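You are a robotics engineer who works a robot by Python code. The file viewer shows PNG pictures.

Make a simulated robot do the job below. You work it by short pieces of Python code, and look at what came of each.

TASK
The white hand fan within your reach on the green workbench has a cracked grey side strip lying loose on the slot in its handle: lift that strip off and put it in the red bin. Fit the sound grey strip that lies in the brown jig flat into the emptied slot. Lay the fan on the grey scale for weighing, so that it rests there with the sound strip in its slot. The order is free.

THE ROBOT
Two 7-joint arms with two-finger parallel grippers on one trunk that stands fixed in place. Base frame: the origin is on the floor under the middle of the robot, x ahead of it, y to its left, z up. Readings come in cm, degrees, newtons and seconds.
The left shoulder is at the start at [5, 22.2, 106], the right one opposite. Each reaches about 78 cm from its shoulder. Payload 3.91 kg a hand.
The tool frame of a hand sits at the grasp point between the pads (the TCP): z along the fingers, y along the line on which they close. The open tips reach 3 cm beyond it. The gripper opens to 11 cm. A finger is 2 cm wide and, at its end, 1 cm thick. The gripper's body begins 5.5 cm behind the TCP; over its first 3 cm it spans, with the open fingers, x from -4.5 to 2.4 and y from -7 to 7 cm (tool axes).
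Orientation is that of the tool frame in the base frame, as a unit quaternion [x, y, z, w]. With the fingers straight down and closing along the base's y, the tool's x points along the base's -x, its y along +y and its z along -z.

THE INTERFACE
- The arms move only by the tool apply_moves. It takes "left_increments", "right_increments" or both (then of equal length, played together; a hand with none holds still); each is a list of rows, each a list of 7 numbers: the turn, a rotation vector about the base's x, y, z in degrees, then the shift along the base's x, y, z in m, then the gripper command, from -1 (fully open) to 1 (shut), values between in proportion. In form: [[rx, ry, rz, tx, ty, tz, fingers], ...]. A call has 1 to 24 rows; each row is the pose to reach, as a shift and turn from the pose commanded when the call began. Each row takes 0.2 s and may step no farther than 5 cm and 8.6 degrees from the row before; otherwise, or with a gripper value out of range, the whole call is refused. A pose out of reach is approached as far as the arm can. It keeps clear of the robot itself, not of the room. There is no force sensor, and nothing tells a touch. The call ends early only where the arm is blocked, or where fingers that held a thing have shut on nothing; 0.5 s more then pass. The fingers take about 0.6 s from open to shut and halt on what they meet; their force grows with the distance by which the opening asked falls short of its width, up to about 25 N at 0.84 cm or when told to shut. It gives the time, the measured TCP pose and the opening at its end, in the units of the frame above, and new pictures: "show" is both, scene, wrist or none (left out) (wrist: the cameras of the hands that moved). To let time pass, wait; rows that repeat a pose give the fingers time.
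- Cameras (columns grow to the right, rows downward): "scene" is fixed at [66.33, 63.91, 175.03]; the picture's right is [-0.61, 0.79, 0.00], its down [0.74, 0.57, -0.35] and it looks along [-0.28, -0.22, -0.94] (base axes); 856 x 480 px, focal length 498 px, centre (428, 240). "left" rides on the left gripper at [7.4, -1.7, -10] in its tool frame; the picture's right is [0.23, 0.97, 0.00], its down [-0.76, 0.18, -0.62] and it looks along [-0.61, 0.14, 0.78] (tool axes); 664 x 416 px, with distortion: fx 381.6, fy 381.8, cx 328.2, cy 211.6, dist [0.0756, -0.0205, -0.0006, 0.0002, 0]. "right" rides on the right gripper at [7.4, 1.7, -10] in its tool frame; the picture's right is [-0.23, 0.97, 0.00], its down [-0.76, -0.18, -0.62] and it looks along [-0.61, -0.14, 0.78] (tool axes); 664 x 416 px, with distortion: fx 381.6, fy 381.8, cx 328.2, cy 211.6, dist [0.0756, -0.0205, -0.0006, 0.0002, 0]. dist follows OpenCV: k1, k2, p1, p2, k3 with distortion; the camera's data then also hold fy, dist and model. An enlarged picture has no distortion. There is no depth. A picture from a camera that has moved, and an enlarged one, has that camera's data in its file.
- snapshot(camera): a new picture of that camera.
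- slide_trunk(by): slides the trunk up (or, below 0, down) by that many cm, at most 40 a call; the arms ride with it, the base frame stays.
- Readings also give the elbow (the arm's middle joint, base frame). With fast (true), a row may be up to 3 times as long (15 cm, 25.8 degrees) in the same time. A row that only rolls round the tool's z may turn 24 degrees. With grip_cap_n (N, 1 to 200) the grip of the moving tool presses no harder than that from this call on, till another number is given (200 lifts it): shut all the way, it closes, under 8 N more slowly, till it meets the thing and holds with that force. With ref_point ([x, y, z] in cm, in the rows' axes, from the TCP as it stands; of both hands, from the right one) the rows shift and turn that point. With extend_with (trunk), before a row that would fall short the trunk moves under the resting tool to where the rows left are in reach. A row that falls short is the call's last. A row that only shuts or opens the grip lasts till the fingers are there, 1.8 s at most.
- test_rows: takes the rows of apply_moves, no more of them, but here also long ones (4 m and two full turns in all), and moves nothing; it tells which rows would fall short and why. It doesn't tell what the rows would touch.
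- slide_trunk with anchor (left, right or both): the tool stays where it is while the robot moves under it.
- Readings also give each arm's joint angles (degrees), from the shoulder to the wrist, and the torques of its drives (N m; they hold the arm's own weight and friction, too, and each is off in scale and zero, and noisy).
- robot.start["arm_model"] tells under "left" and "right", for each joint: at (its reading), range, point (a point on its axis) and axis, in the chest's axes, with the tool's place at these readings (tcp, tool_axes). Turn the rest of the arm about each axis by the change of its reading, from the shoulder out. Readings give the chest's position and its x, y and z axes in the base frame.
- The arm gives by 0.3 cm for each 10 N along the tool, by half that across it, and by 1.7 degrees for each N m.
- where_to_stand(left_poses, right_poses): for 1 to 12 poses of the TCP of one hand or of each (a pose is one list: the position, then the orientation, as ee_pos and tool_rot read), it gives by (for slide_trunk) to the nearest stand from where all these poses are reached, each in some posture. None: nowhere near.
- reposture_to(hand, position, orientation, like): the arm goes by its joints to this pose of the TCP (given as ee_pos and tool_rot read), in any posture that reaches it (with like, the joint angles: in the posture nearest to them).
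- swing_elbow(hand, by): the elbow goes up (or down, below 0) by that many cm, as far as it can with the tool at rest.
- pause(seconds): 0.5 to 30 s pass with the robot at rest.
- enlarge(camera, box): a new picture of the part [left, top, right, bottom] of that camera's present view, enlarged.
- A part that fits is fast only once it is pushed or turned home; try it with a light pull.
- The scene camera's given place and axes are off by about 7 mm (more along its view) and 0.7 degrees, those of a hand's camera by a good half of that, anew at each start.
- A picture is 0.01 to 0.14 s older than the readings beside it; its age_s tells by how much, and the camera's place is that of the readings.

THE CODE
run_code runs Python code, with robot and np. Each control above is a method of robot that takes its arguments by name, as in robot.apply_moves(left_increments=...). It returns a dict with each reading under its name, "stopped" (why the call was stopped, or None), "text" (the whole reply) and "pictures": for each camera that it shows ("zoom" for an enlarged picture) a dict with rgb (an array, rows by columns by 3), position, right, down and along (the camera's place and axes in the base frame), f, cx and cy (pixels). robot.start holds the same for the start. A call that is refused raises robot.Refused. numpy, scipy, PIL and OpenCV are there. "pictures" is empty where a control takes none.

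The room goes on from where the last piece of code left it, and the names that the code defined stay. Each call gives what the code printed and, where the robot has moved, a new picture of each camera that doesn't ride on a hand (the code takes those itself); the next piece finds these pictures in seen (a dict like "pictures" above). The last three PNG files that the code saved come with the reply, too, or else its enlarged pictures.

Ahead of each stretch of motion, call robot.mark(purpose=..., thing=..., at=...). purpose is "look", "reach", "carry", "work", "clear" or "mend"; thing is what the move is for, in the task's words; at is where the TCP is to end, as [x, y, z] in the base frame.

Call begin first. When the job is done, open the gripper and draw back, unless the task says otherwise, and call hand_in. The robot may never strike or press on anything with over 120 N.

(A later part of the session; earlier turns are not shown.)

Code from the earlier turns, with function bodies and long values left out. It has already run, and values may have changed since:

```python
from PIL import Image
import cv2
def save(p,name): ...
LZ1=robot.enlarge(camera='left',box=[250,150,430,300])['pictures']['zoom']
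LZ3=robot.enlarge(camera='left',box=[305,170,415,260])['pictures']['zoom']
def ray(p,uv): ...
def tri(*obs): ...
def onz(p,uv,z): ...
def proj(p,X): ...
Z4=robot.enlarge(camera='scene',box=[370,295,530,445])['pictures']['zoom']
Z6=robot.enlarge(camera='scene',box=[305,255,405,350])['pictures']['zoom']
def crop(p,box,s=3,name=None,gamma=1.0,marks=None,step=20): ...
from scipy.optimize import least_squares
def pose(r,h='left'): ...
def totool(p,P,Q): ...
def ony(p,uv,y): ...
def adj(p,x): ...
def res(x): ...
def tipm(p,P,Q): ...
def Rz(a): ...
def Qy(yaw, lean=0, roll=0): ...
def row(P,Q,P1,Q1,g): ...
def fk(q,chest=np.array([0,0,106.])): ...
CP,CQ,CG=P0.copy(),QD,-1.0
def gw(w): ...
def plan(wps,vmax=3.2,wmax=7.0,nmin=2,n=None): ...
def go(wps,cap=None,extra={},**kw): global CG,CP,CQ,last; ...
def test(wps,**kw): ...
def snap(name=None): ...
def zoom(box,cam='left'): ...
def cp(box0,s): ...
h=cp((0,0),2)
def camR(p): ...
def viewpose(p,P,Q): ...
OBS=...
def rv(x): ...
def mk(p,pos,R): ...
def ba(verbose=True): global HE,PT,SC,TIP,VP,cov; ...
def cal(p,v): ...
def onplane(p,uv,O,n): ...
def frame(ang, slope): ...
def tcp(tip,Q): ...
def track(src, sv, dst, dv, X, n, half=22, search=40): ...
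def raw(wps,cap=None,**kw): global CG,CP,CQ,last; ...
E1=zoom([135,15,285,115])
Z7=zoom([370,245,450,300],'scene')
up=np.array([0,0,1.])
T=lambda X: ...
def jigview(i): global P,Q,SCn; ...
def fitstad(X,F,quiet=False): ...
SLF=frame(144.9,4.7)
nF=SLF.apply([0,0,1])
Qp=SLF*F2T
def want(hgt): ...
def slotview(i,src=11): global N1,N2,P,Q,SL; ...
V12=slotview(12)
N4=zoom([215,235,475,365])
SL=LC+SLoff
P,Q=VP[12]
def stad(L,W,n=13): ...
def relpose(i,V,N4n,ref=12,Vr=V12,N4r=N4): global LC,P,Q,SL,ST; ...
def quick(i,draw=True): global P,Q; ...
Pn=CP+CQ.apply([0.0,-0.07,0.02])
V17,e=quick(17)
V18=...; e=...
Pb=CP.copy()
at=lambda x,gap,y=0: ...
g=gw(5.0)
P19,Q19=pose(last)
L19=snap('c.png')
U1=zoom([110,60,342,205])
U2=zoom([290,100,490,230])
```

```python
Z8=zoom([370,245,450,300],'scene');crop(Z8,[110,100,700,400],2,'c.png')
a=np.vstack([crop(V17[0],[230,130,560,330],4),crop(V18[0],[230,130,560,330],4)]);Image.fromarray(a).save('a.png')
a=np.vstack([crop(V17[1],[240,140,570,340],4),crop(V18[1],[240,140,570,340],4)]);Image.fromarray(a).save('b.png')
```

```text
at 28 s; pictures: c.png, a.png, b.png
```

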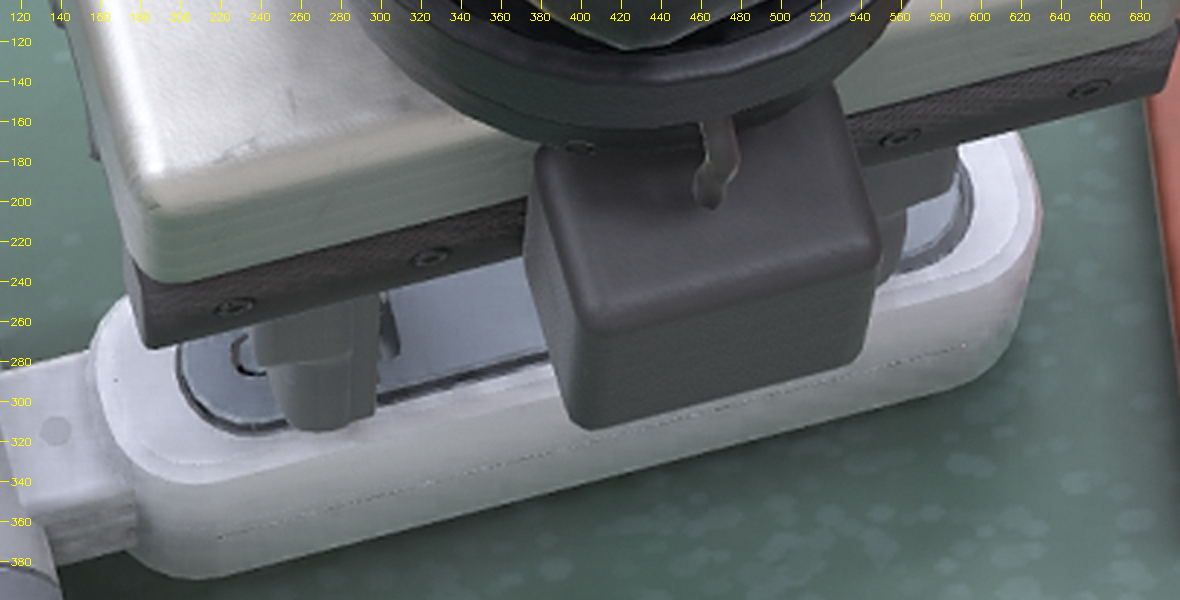

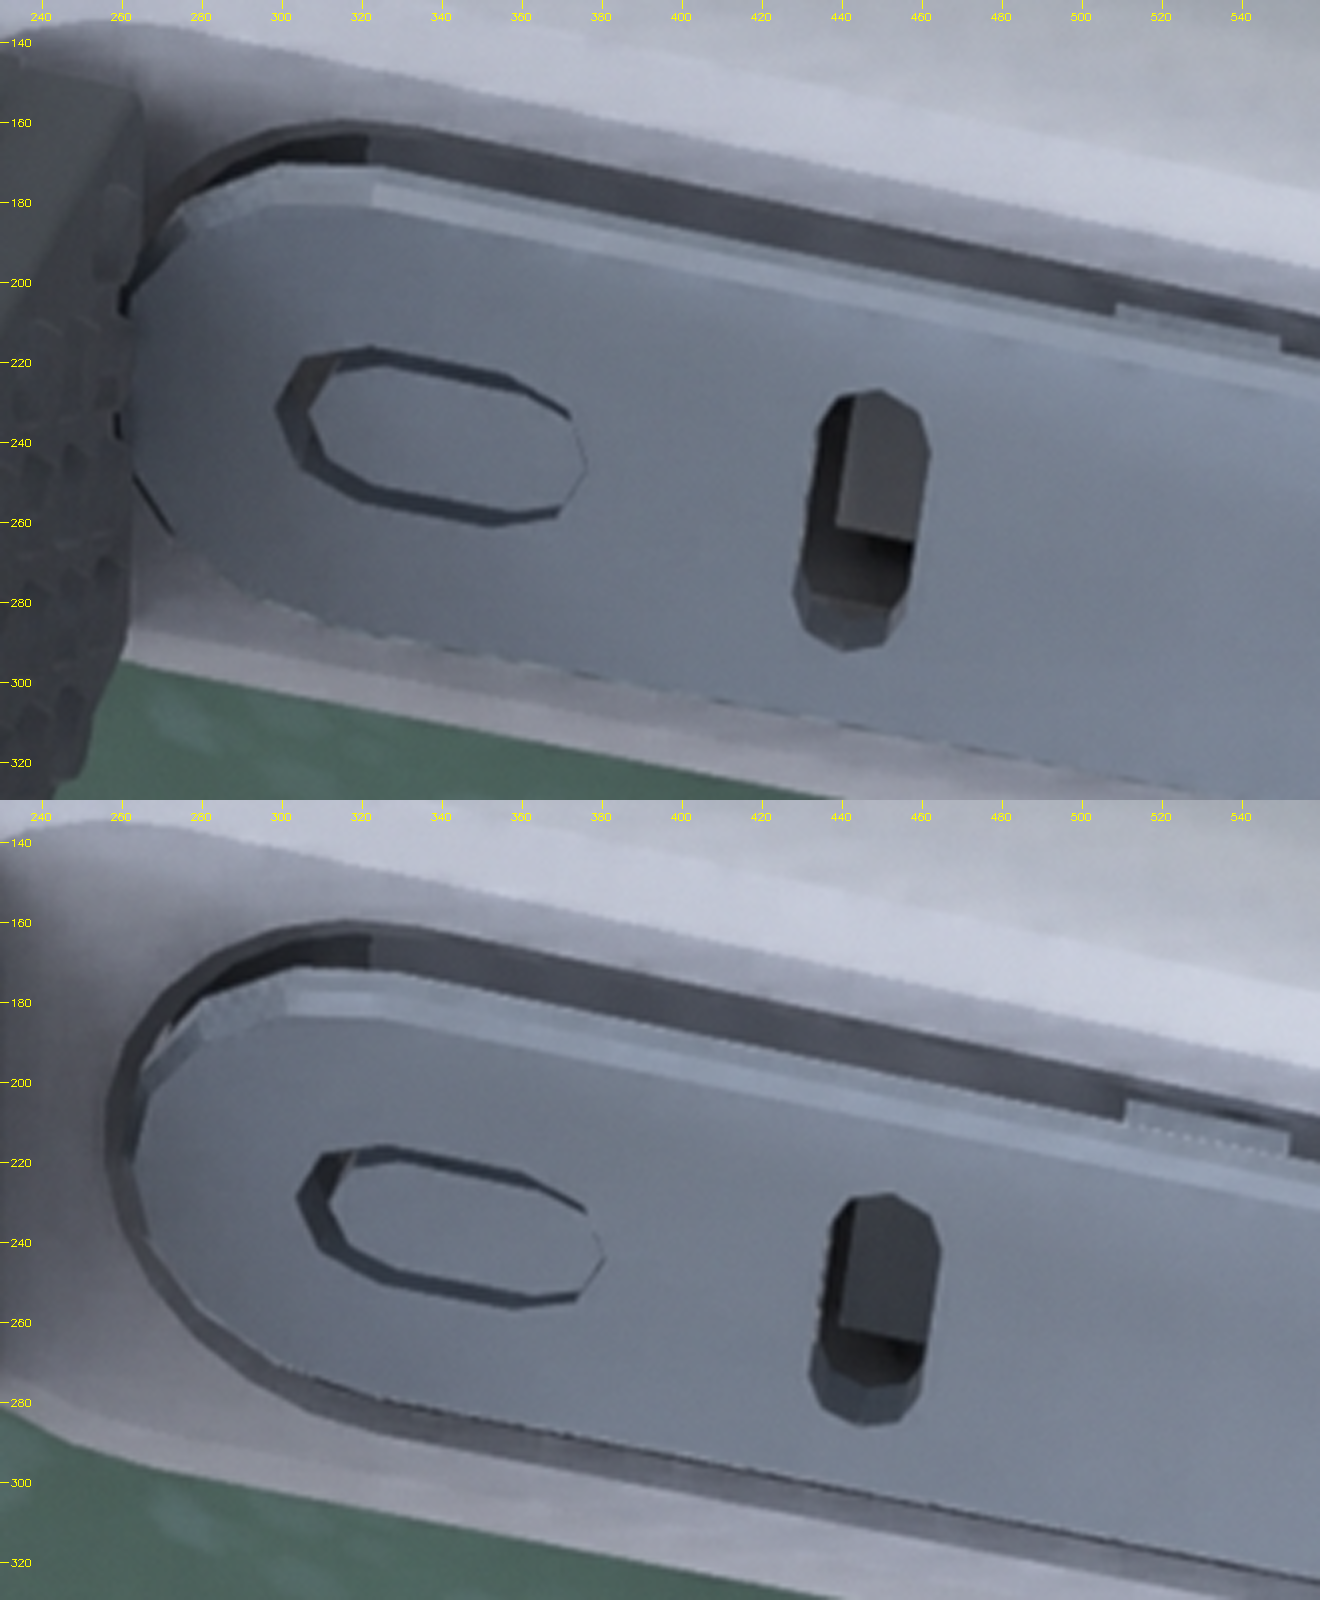

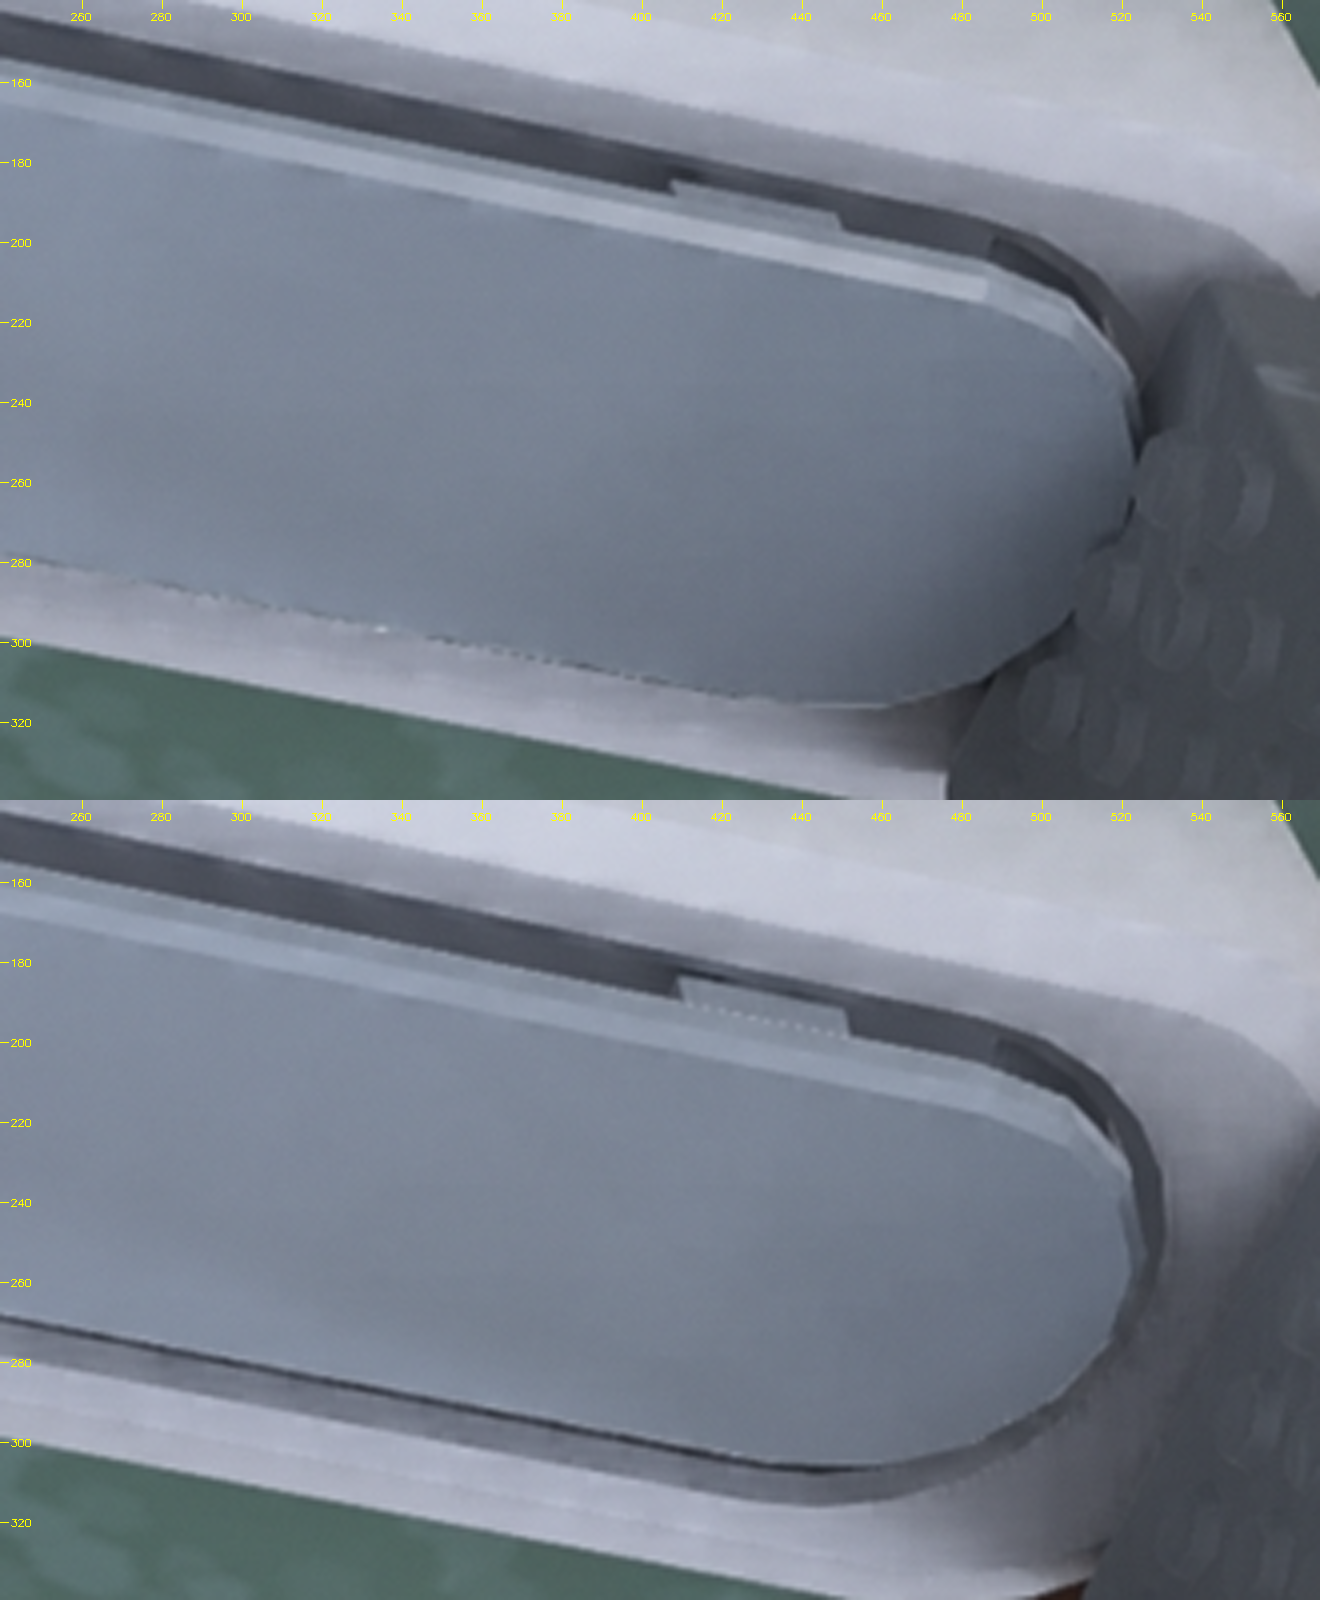

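```python
def rect(p,O_,F,xr,yr,s=200):
    xs=np.arange(xr[0],xr[1],1/s);ys=np.arange(yr[0],yr[1],1/s)
    src=np.float32([proj(p,O_+F.apply([x,-y,0])) for x,y in [(xs[0],ys[0]),(xs[-1],ys[0]),(xs[-1],ys[-1]),(xs[0],ys[-1])]])
    dst=np.float32([(0,0),(len(xs)-1,0),(len(xs)-1,len(ys)-1),(0,len(ys)-1)])
    a=cv2.warpPerspective(p['rgb'],cv2.getPerspectiveTransform(src,dst),(len(xs),len(ys)),flags=cv2.INTER_CUBIC)
    for y in np.arange(-1.2,1.21,.1):
        Y=int(round((y-yr[0])*s));cv2.line(a,(len(xs)-14,Y),(len(xs),Y),(255,0,0),1);cv2.putText(a,'%.1f'%y,(len(xs)-48,Y+4),0,.38,(255,0,0),1)
    for x in np.arange(np.ceil(xr[0]*5)/5,xr[1],.2):
        X=int(round((x-xr[0])*s));cv2.line(a,(X,0),(X,10),(255,0,0),1);cv2.putText(a,'%.1f'%x,(X-14,22),0,.35,(255,0,0),1)
    return a
rows_=[]
for Oz in (SL,SL-.28*nF):
    rows_.append(np.hstack([rect(cal(E1,5),Oz,SLF,(-5,-2.6),(-1.3,1.3)),rect(cal(Z7,'s'),Oz,SLF,(-5,-2.6),(-1.3,1.3)),rect(cal(LZ3,0),Oz,SLF,(-5,-2.6),(-1.3,1.3))]))
Image.fromarray(np.vstack(rows_)).save('a.png')
for p in (cal(E1,5),cal(Z7,'s'),cal(LZ3,0)):
    d=SLF.inv().apply(p['position']-SL-SLF.apply([-4,0,0]));print(d/d[2])
```

```text
[0.201 0.376 1.   ]
[-0.086 -0.314  1.   ]
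[0.526 0.684 1.   ]
at 28 s; pictures: a.png
```

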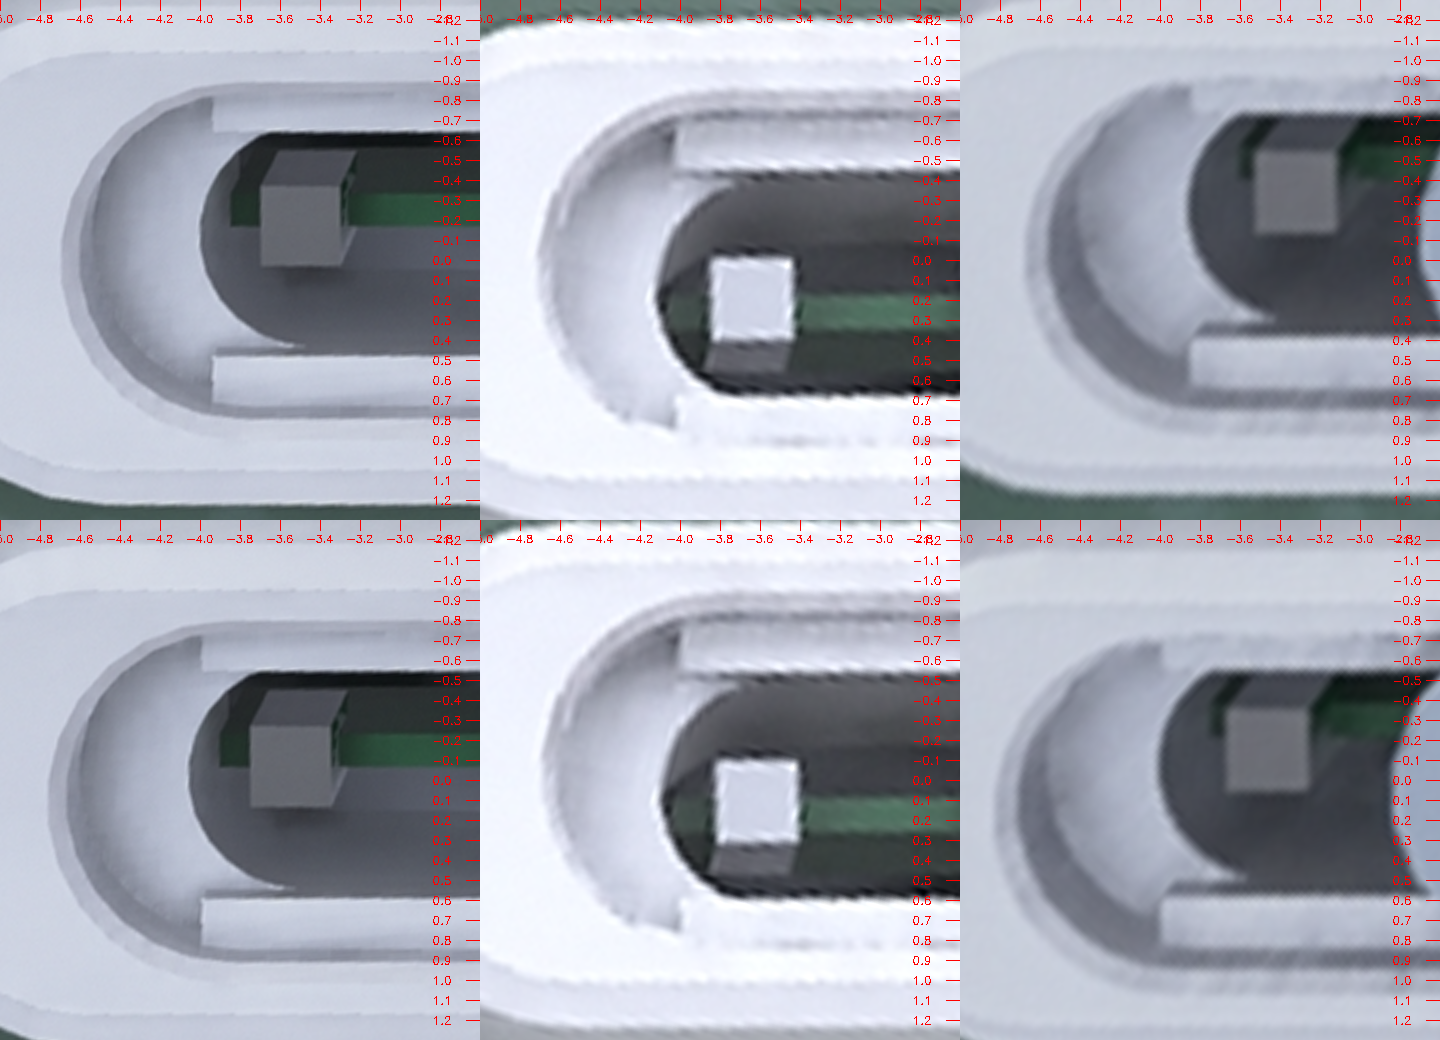

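```python
SL=SL+SLF.apply([0,-0.02,0])
def fanpose(V,N4n,r,L,hinge=None):
    global P,Q
    vp=viewpose(L,*pose(r));ob=[];obf=[]
    for k,src,dst,hf in [('screwA',V12[2],V[2],26),('d1',N4,N4n,14),('d2',N4,N4n,10),('Tt',N4,N4n,16)]:
        uv=[o[2] for o in OBS[k] if o[0]==12][0];X=onplane(cal(src,12),uv,PT[k],up)
        u2,sc=track((src,uv),12,dst,vp,X,up,half=hf,search=25)
        if sc>.9: ob.append((dst,X,u2))
    for j,uv,Xp,hf in [(0,h(226,170),PT['hinge']-.1*nF,22),(0,h(335,92),PT['hinge']-1.3*nF,18),(1,h(1020,90),SL-2.6*nF,26)]:
        X=onplane(cal(V12[j],12),uv,Xp,nF)
        u2,sc=track((V12[j],uv),12,V[j],vp,X,nF,half=hf,search=22)
        if sc>.88: obf.append((V[j],X,u2))
    if hinge is not None: obf.append((V[0],PT['hinge'],np.array(hinge)))
    Pv,Qv=vp
    def res(x):
        v=(Pv+x[:3],rv(x[3:6])*Qv);d=SLF.apply([x[6],x[7],0])
        return np.r_[np.concatenate([(proj(cal(p,v),X)-u)/.3 for p,X,u in ob]+[(proj(cal(p,v),X+d)-u)/.6 for p,X,u in obf]),x[:3]/.08,x[3:6]/.1,x[6:]/.1]
    s=least_squares(res,np.zeros(8));P,Q=Pv+s.x[:3],rv(s.x[3:6])*Qv;print('n',len(ob),len(obf),'cost',round(s.cost,1),'fan shift',s.x[6:])
    S_=SL+SLF.apply([*s.x[6:],0])
    t=SLF.inv().apply(P+Q.apply([0,0,TIP[0]])-S_)
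    print('tip centre in slot frame (along, toward robot, up)',t,np.degrees((Q.inv()*Qp).as_rotvec()),'now',P-CP);return t
U3=zoom([470,90,664,310]);U4=zoom([215,235,475,365])
t=fanpose((U1,U2,U3),U4,last,L19,h(328,309))
```

```text
cam-derived minus reading [ 0.095 -0.076 -0.144] [-0.279  0.016  0.019]
n 4 4 cost 7.2 fan shift [-0.026 -0.063]
tip centre in slot frame (along, toward robot, up) [-0.101 -0.033  0.394] [-0.125 -0.186  0.158] now [-0.002 -0.111  0.606]
at 28 s; pictures: 170_zoom.png, 171_zoom.png
```

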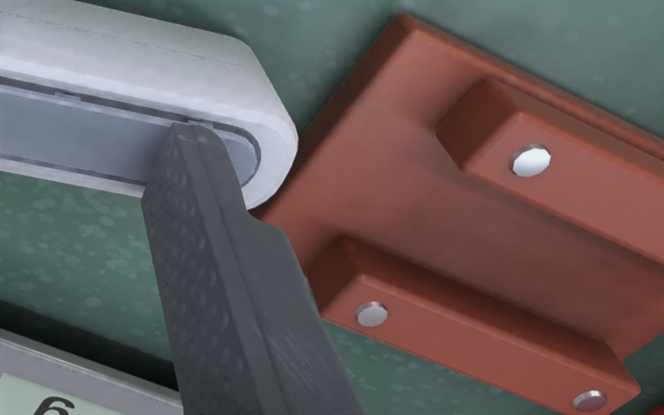

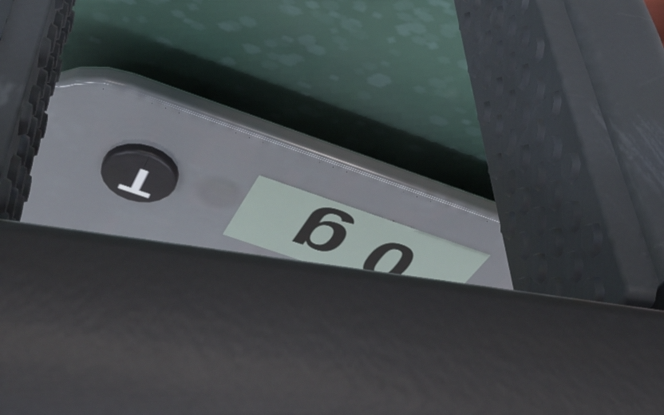

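```python
robot.mark(purpose='mend',thing='nudge the raised edge of the sound grey strip into the slot',at=[float(x) for x in at(1.68,.16)])
raw([(at(0,.7),CQ,g),(at(1.0,.85),CQ,g),(at(2.1,.7),CQ,g),(at(2.15,.3),CQ,g),(at(2.05,.17),CQ,g)])
def look():
    global U1,U2,U3,U4,LL
    LL=snap('c.png');U1=zoom([110,60,342,205]);U2=zoom([290,100,490,230]);U3=zoom([470,90,664,310]);U4=zoom([215,235,475,365])
    crop(U1,[0,0,664,415],2,'a.png');crop(U2,[0,0,664,415],2,'b.png')
    return fanpose((U1,U2,U3),U4,last,LL)
t=look()
```

```text
rows 5 stopped None P [45.04 40.67 83.32] err [ 0.047 -0.037  0.12 ] roterr [ 0.154 -0.093  0.29 ] w 5.03 
 q [-47.2, 124.5, 19.6, 92.4, -62.9, 54.2, -110.9] tau [9.92, 7.91, 3.9, -3.79, 0.08, -0.11, -0.14]
cam-derived minus reading [ 0.002 -0.062 -0.07 ] [-0.101 -0.082 -0.043]
n 1 1 cost 0.5 fan shift [-0.036 -0.081]
tip centre in slot frame (along, toward robot, up) [-0.039  2.104  0.107] [-0.038  0.008  0.13 ] now [ 0.027 -0.07   0.06 ]
at 29 s; pictures: scene, c.png, a.png, b.png
```

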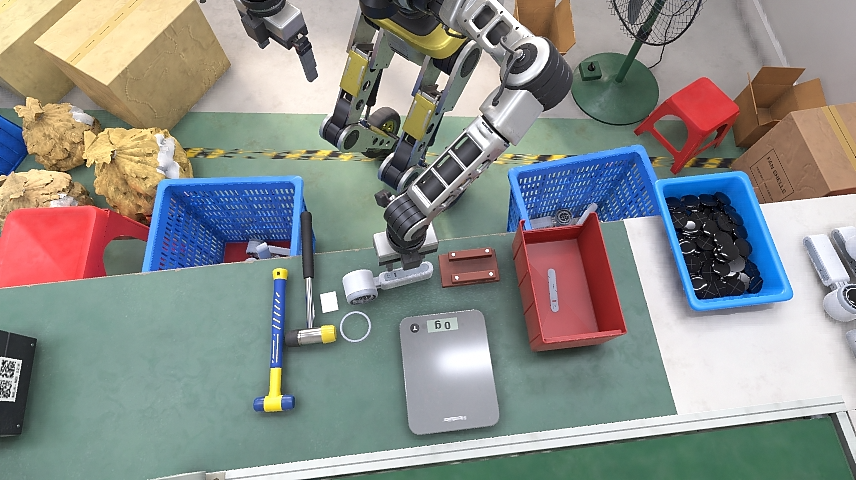

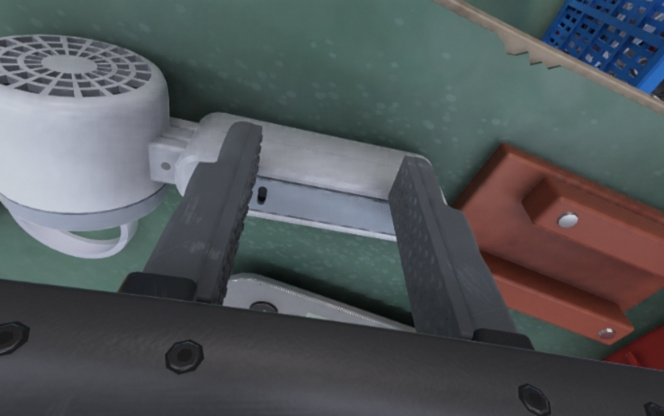

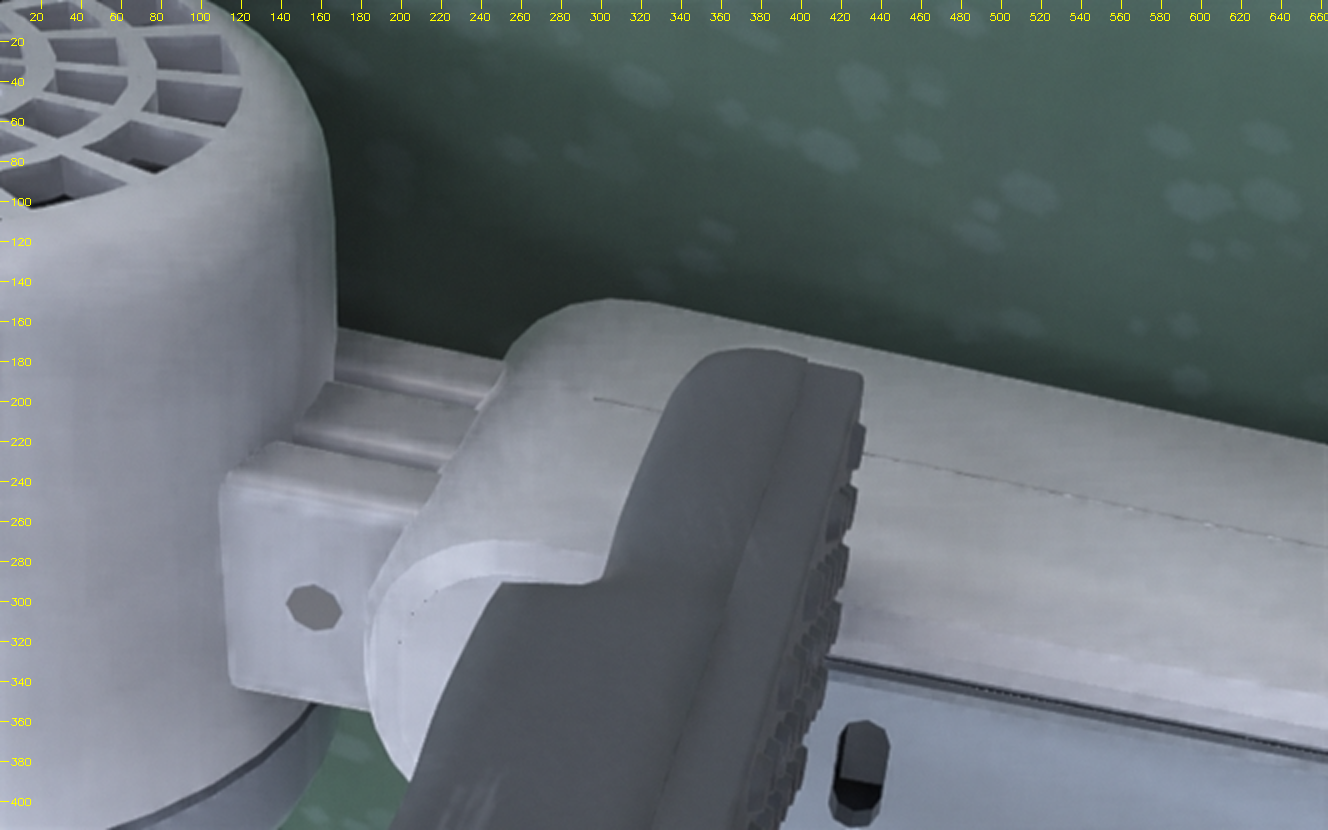

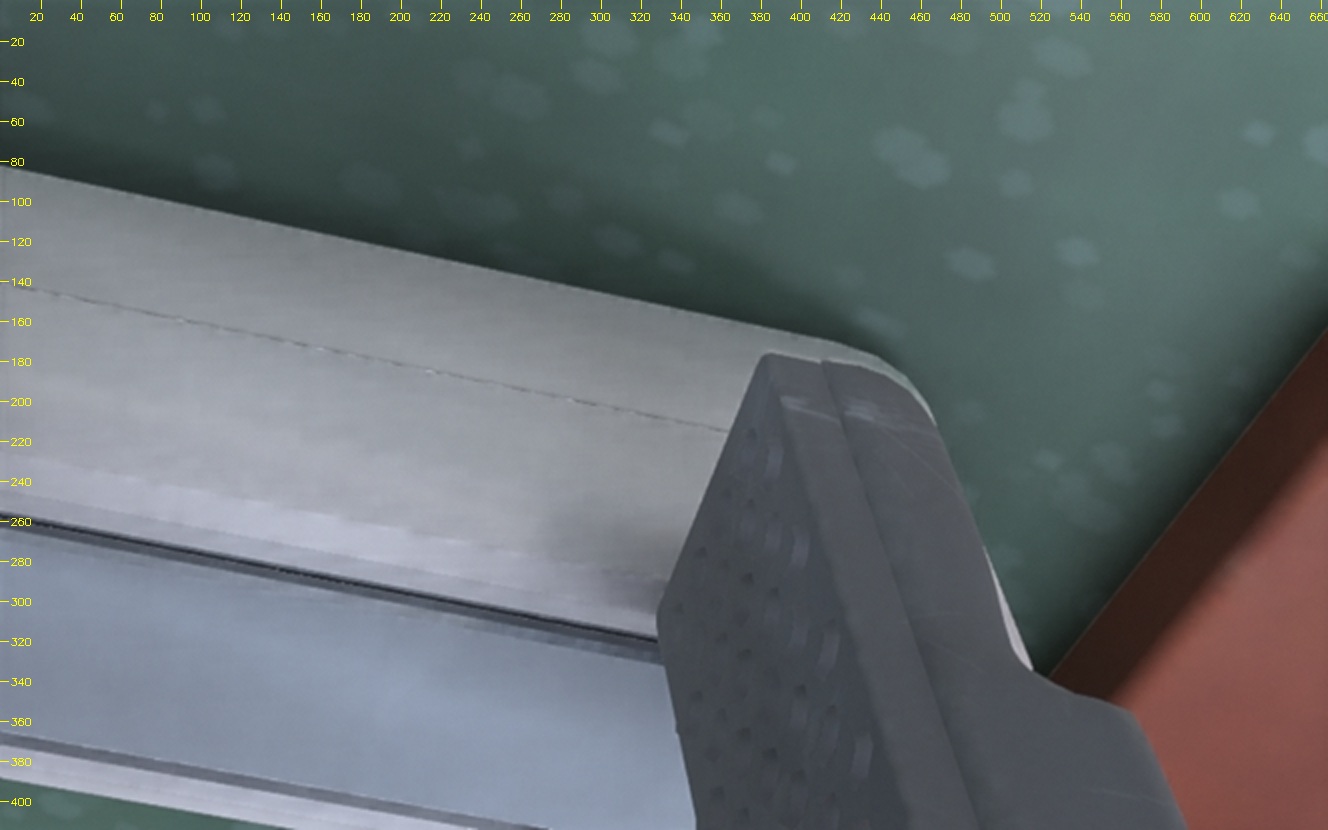

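```python
Z9=zoom([370,245,450,300],'scene');U5=zoom([240,155,410,260])
vv=(P,Q);S_=SL+SLF.apply([-.03,-.07,0])
crop(Z9,[110,100,700,400],2,'c.png');crop(U5,[0,0,664,415],2,'b.png')
Image.fromarray(np.vstack([rect(cal(U5,vv),S_,SLF,(-5,5),(-1.4,1.4),130),rect(cal(Z9,'s'),S_,SLF,(-5,5),(-1.4,1.4),130),rect(cal(V18[0],12),SL,SLF,(-5,5),(-1.4,1.4),130)])).save('a.png')
```

```text
at 29 s; pictures: c.png, b.png, a.png
```

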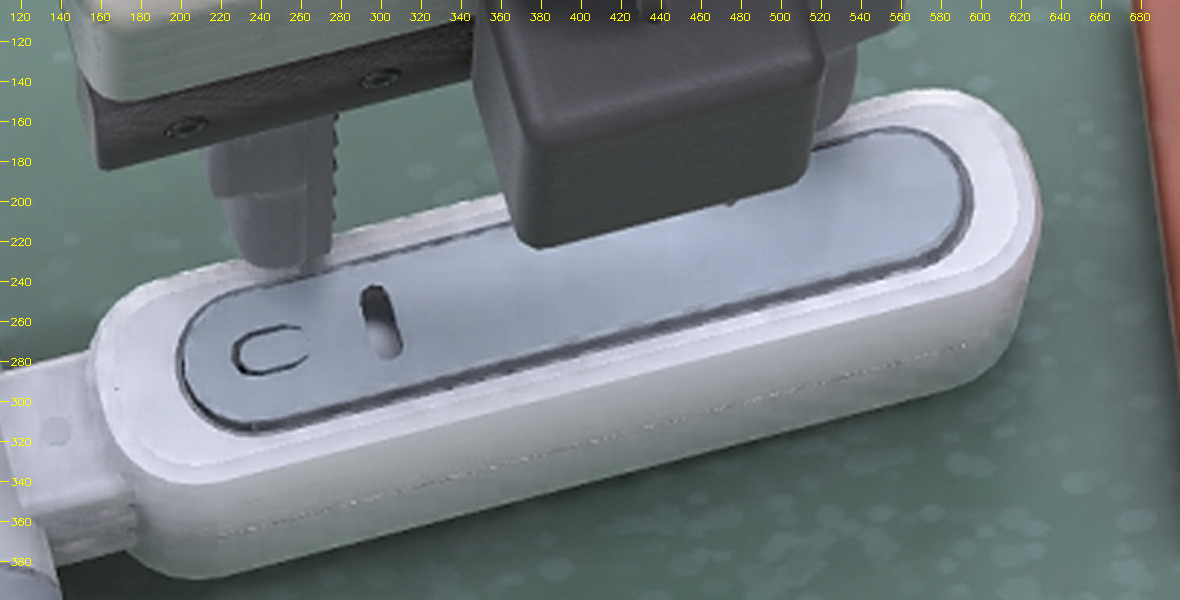

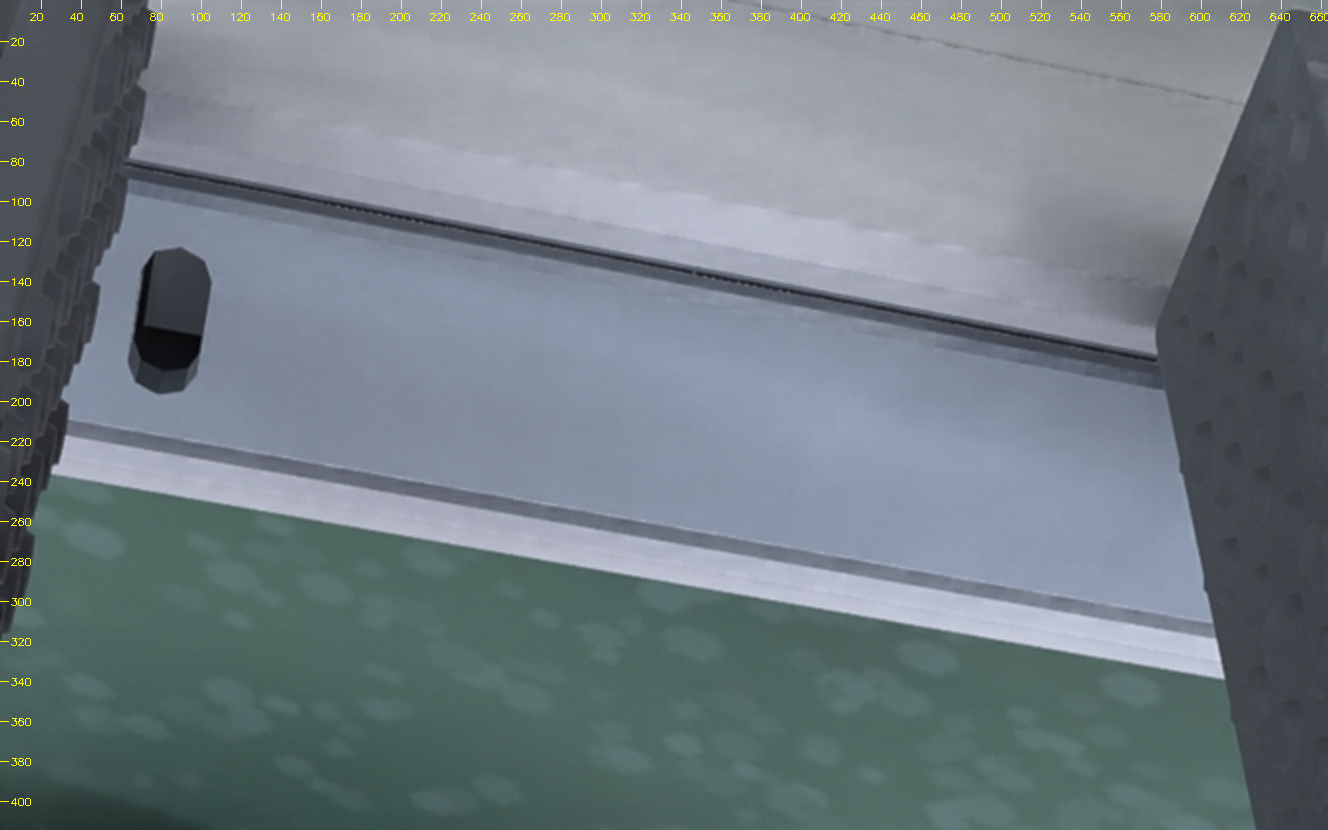

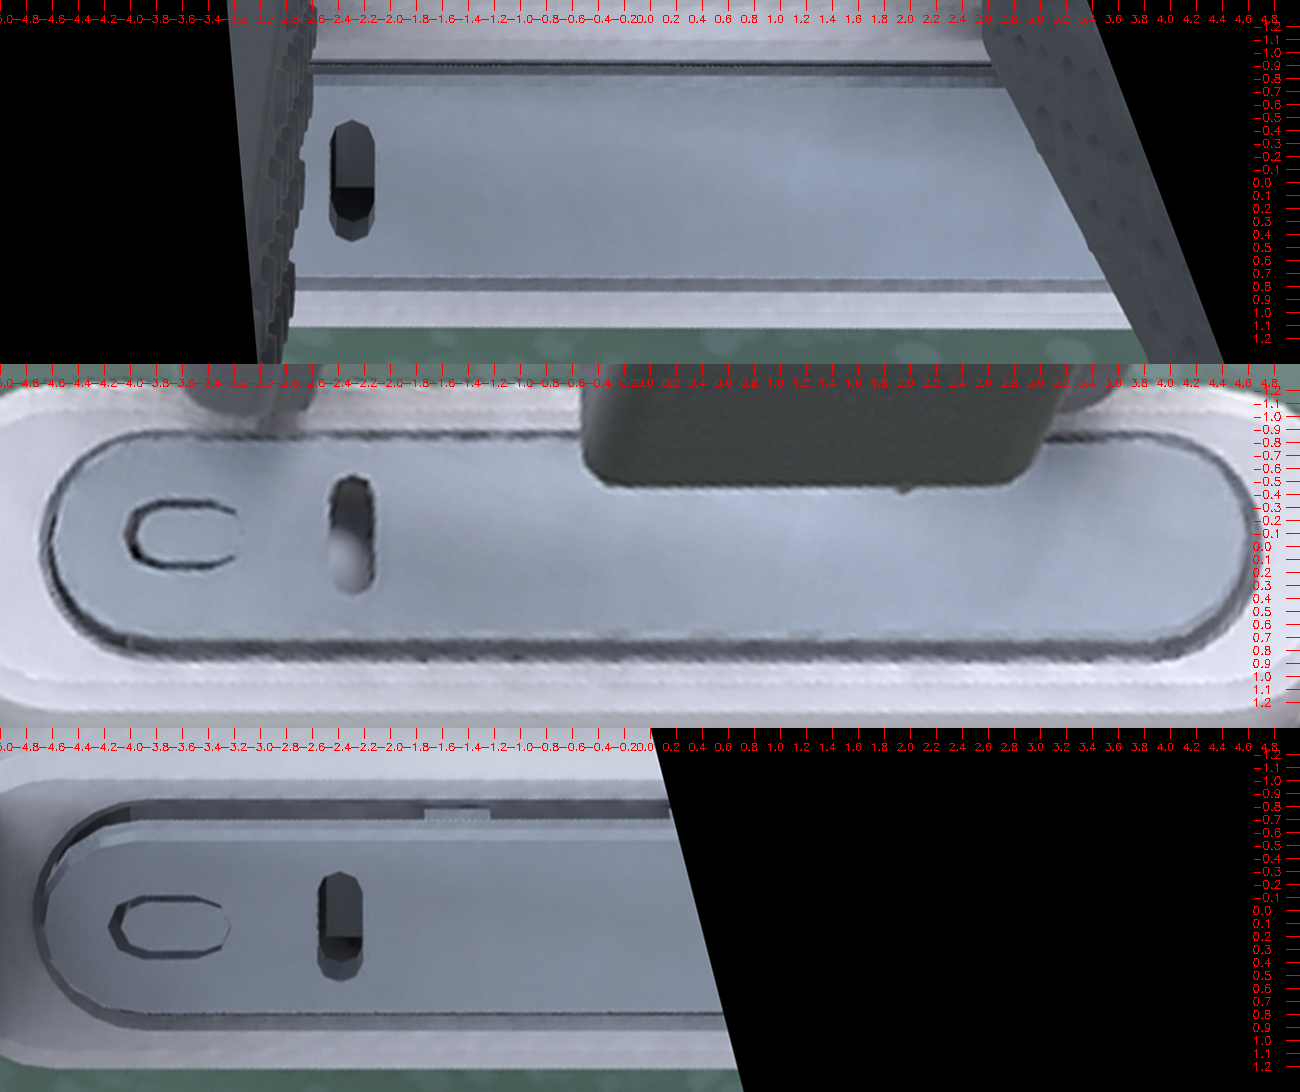

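```python
robot.mark(purpose='work',thing='press the sound grey strip home in the slot',at=[float(x) for x in at(0,-.2)])
raw([(at(1.9,.65),CQ,g),(at(0.8,.8),CQ,g),(at(-.03,.6),CQ,g),(at(-.03,.2),CQ,g),(at(-.03,-.22),CQ,g)])
t=look()
print(np.linalg.norm(PT['ledge2']-PT['ledge3']))
```

```text
rows 5 stopped None P [46.24 42.4  83.27] err [0.022 0.013 0.464] roterr [-0.047 -0.203  0.184] w 5.03 
 q [-50.4, 124.8, 21.6, 86.4, -60.3, 55.7, -115.8] tau [6.81, 7.23, 2.33, -3.26, 0.03, -0.92, -0.15]
cam-derived minus reading [ 0.061 -0.162  0.09 ] [ 0.044 -0.075  0.051]
n 4 3 cost 9.1 fan shift [-0.044 -0.068]
tip centre in slot frame (along, toward robot, up) [-0.082 -0.034  0.209] [-0.092 -0.016  0.172] now [ 0.058 -0.033  0.56 ]
7.987023978723201
at 30 s; pictures: scene, c.png, a.png, b.png
```

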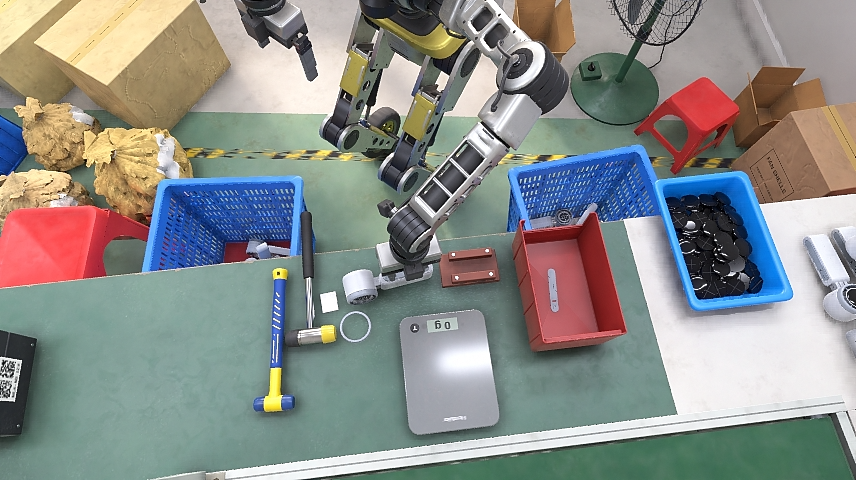

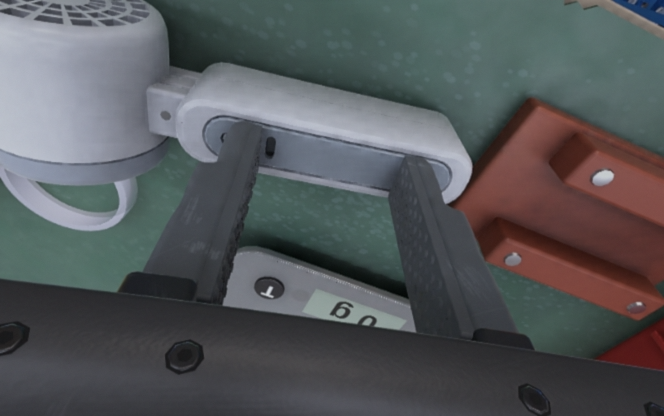

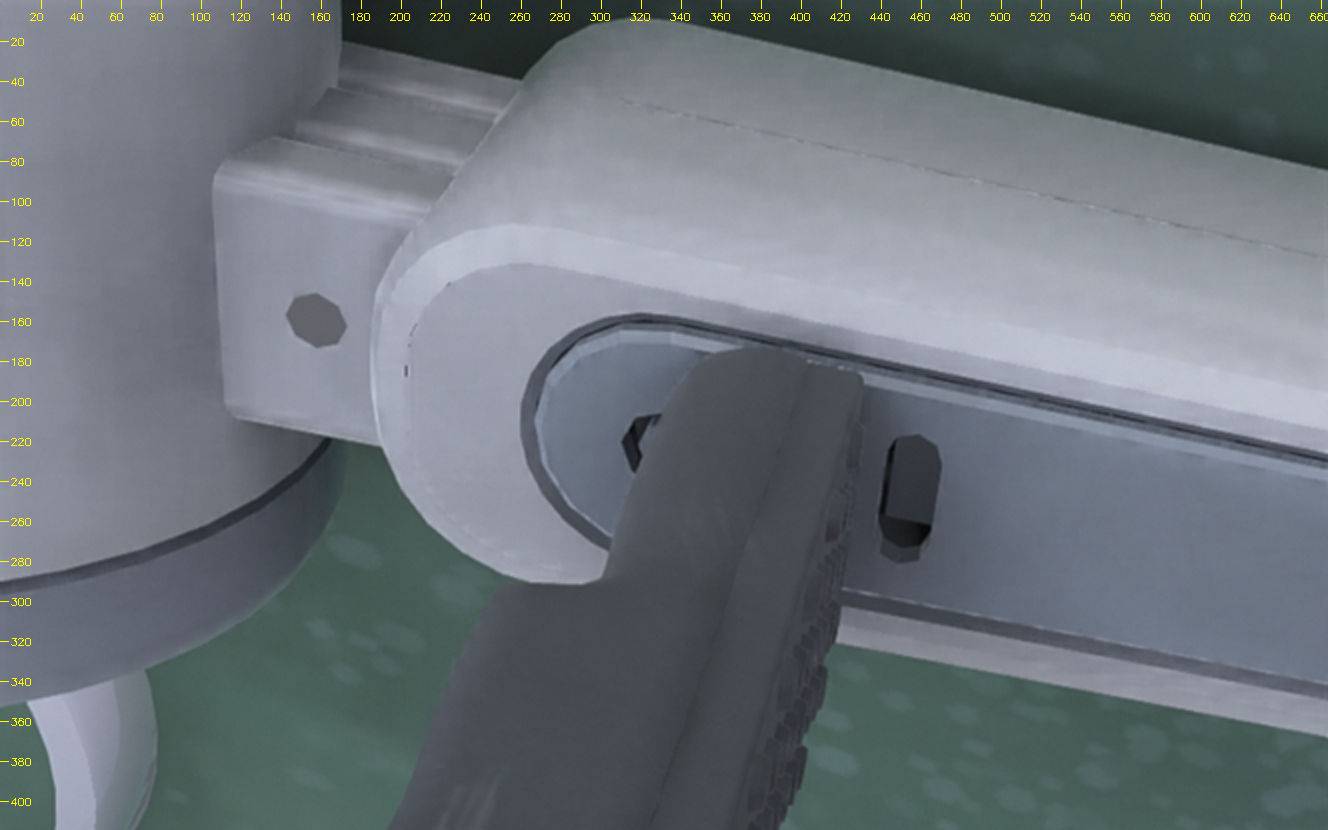

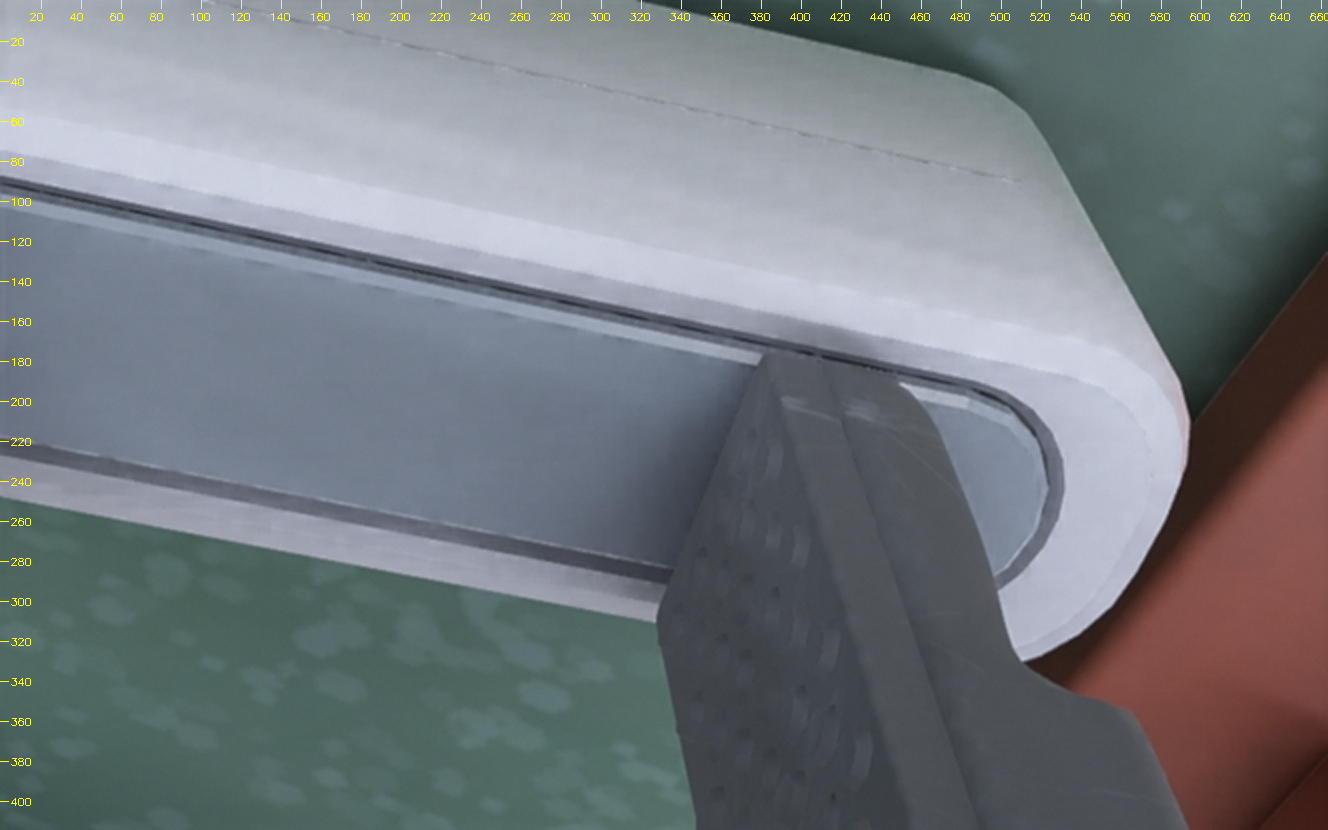

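```python
z4=cal(Z4,'s');zs=PT['d1'][2]
SCc=np.array([onz(z4,uv,zs) for uv in [(264,73),(535,44),(591,417),(298,449)]]);print(zs,SCc,SCc.mean(0))
su=(SCc[1]-SCc[0]+SCc[2]-SCc[3])/2;sv=(SCc[3]-SCc[0]+SCc[2]-SCc[1])/2;SW,SLn=np.linalg.norm(su),np.linalg.norm(sv);su/=SW;sv/=SLn;S0c=SCc.mean(0)
print(SW,SLn,np.degrees(np.arctan2(sv[1],sv[0])))
for k in ('d1','d2','d3','Tt'): print(k,(PT[k]-S0c)@su,(PT[k]-S0c)@sv)
FO=SL+SLF.apply([-.04,-.07,0])
def fanpts():
    a=np.linspace(0,2*np.pi,40)
    head=np.vstack([np.c_[-9.5+3*np.cos(a),np.full(40,y),-1.85+3*np.sin(a)] for y in (-2.7,2.7)])
    return np.vstack([head,stad(11,2.6)+[0,0,-.2],stad(11,2.6)+[0,0,-3.5]])
FP=FO+SLF.apply(fanpts())
crop(Z6,[340,0,856,300],2,'a.png',marks=[proj(cal(Z6,'s'),X) for X in FP]);crop(LZ1,[100,50,560,415],2,'b.png',marks=[proj(cal(LZ1,0),X) for X in FP])
LEAN=35
QF=Qy(144.9,LEAN);PF=FO+SLF.apply([-2.9,0,-.5]);print('grasp',PF,QF.as_matrix(),'tip',SLF.inv().apply(PF+QF.apply([0,0,TIP[0]])-FO))
FC=FO+SLF.apply([-3.5,0,-1.85])
def place(turn,du,dv):
    C=S0c+du*su+dv*sv;C[2]=FC[2]+zs-76.5
    R=Rz(turn);Pp=C+R.apply(PF-FC);X=C+R.apply(FP-FC);u=(X-S0c)@su;v=(X-S0c)@sv
    W=Pp-19*(R*QF).apply([0,0,1])
    print(turn,du,dv,'TCP',Pp,'u',u.min().round(1),u.max().round(1),'v',v.min().round(1),v.max().round(1),'wrist dist',np.linalg.norm(W-[5,22.2,106]).round(1))
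    return Pp,R*QF
for a in [(45,.8,.8),(50,.7,.8),(55,.6,.8),(60,.5,.8),(70,0,.8),(80,0,.8)]: place(*a)
```

```text
78.0151795433711 [[54.077 46.424 78.015]
 [42.177 58.473 78.015]
 [57.767 73.848 78.015]
 [69.547 61.762 78.015]] [55.892 60.127 78.015]
16.905412428679174 21.840302725977608 44.67933739469345
d1 -3.068543606046358 -9.780776870280103
d2 2.9119759542043866 -9.810054164012362
d3 -3.0471364864673594 -7.4127164718670615
Tt -5.525525873694122 -9.004747955354471
grasp [48.785 40.551 80.18 ] [[ 0.67  -0.575  0.469]
 [-0.471 -0.818 -0.33 ]
 [ 0.574  0.    -0.819]] tip [-4.272  0.    -2.848]
45 0.8 0.8 TCP [55.203 61.138 81.695] u -6.5 6.5 v -6.9 9.7 wrist dist 54.8
50 0.7 0.8 TCP [55.286 61.007 81.695] u -6.1 5.9 v -7.3 9.9 wrist dist 54.3
55 0.6 0.8 TCP [55.375 60.876 81.695] u -5.6 5.1 v -7.6 10.1 wrist dist 53.9
60 0.5 0.8 TCP [55.468 60.748 81.695] u -5.0 4.4 v -7.8 10.2 wrist dist 53.6
70 0 0.8 TCP [55.88  60.284 81.695] u -4.1 2.6 v -8.2 10.1 wrist dist 53.4
80 0 0.8 TCP [55.959 60.189 81.695] u -2.7 2.8 v -8.3 9.8 wrist dist 53.5
at 30 s; pictures: a.png, b.png
```

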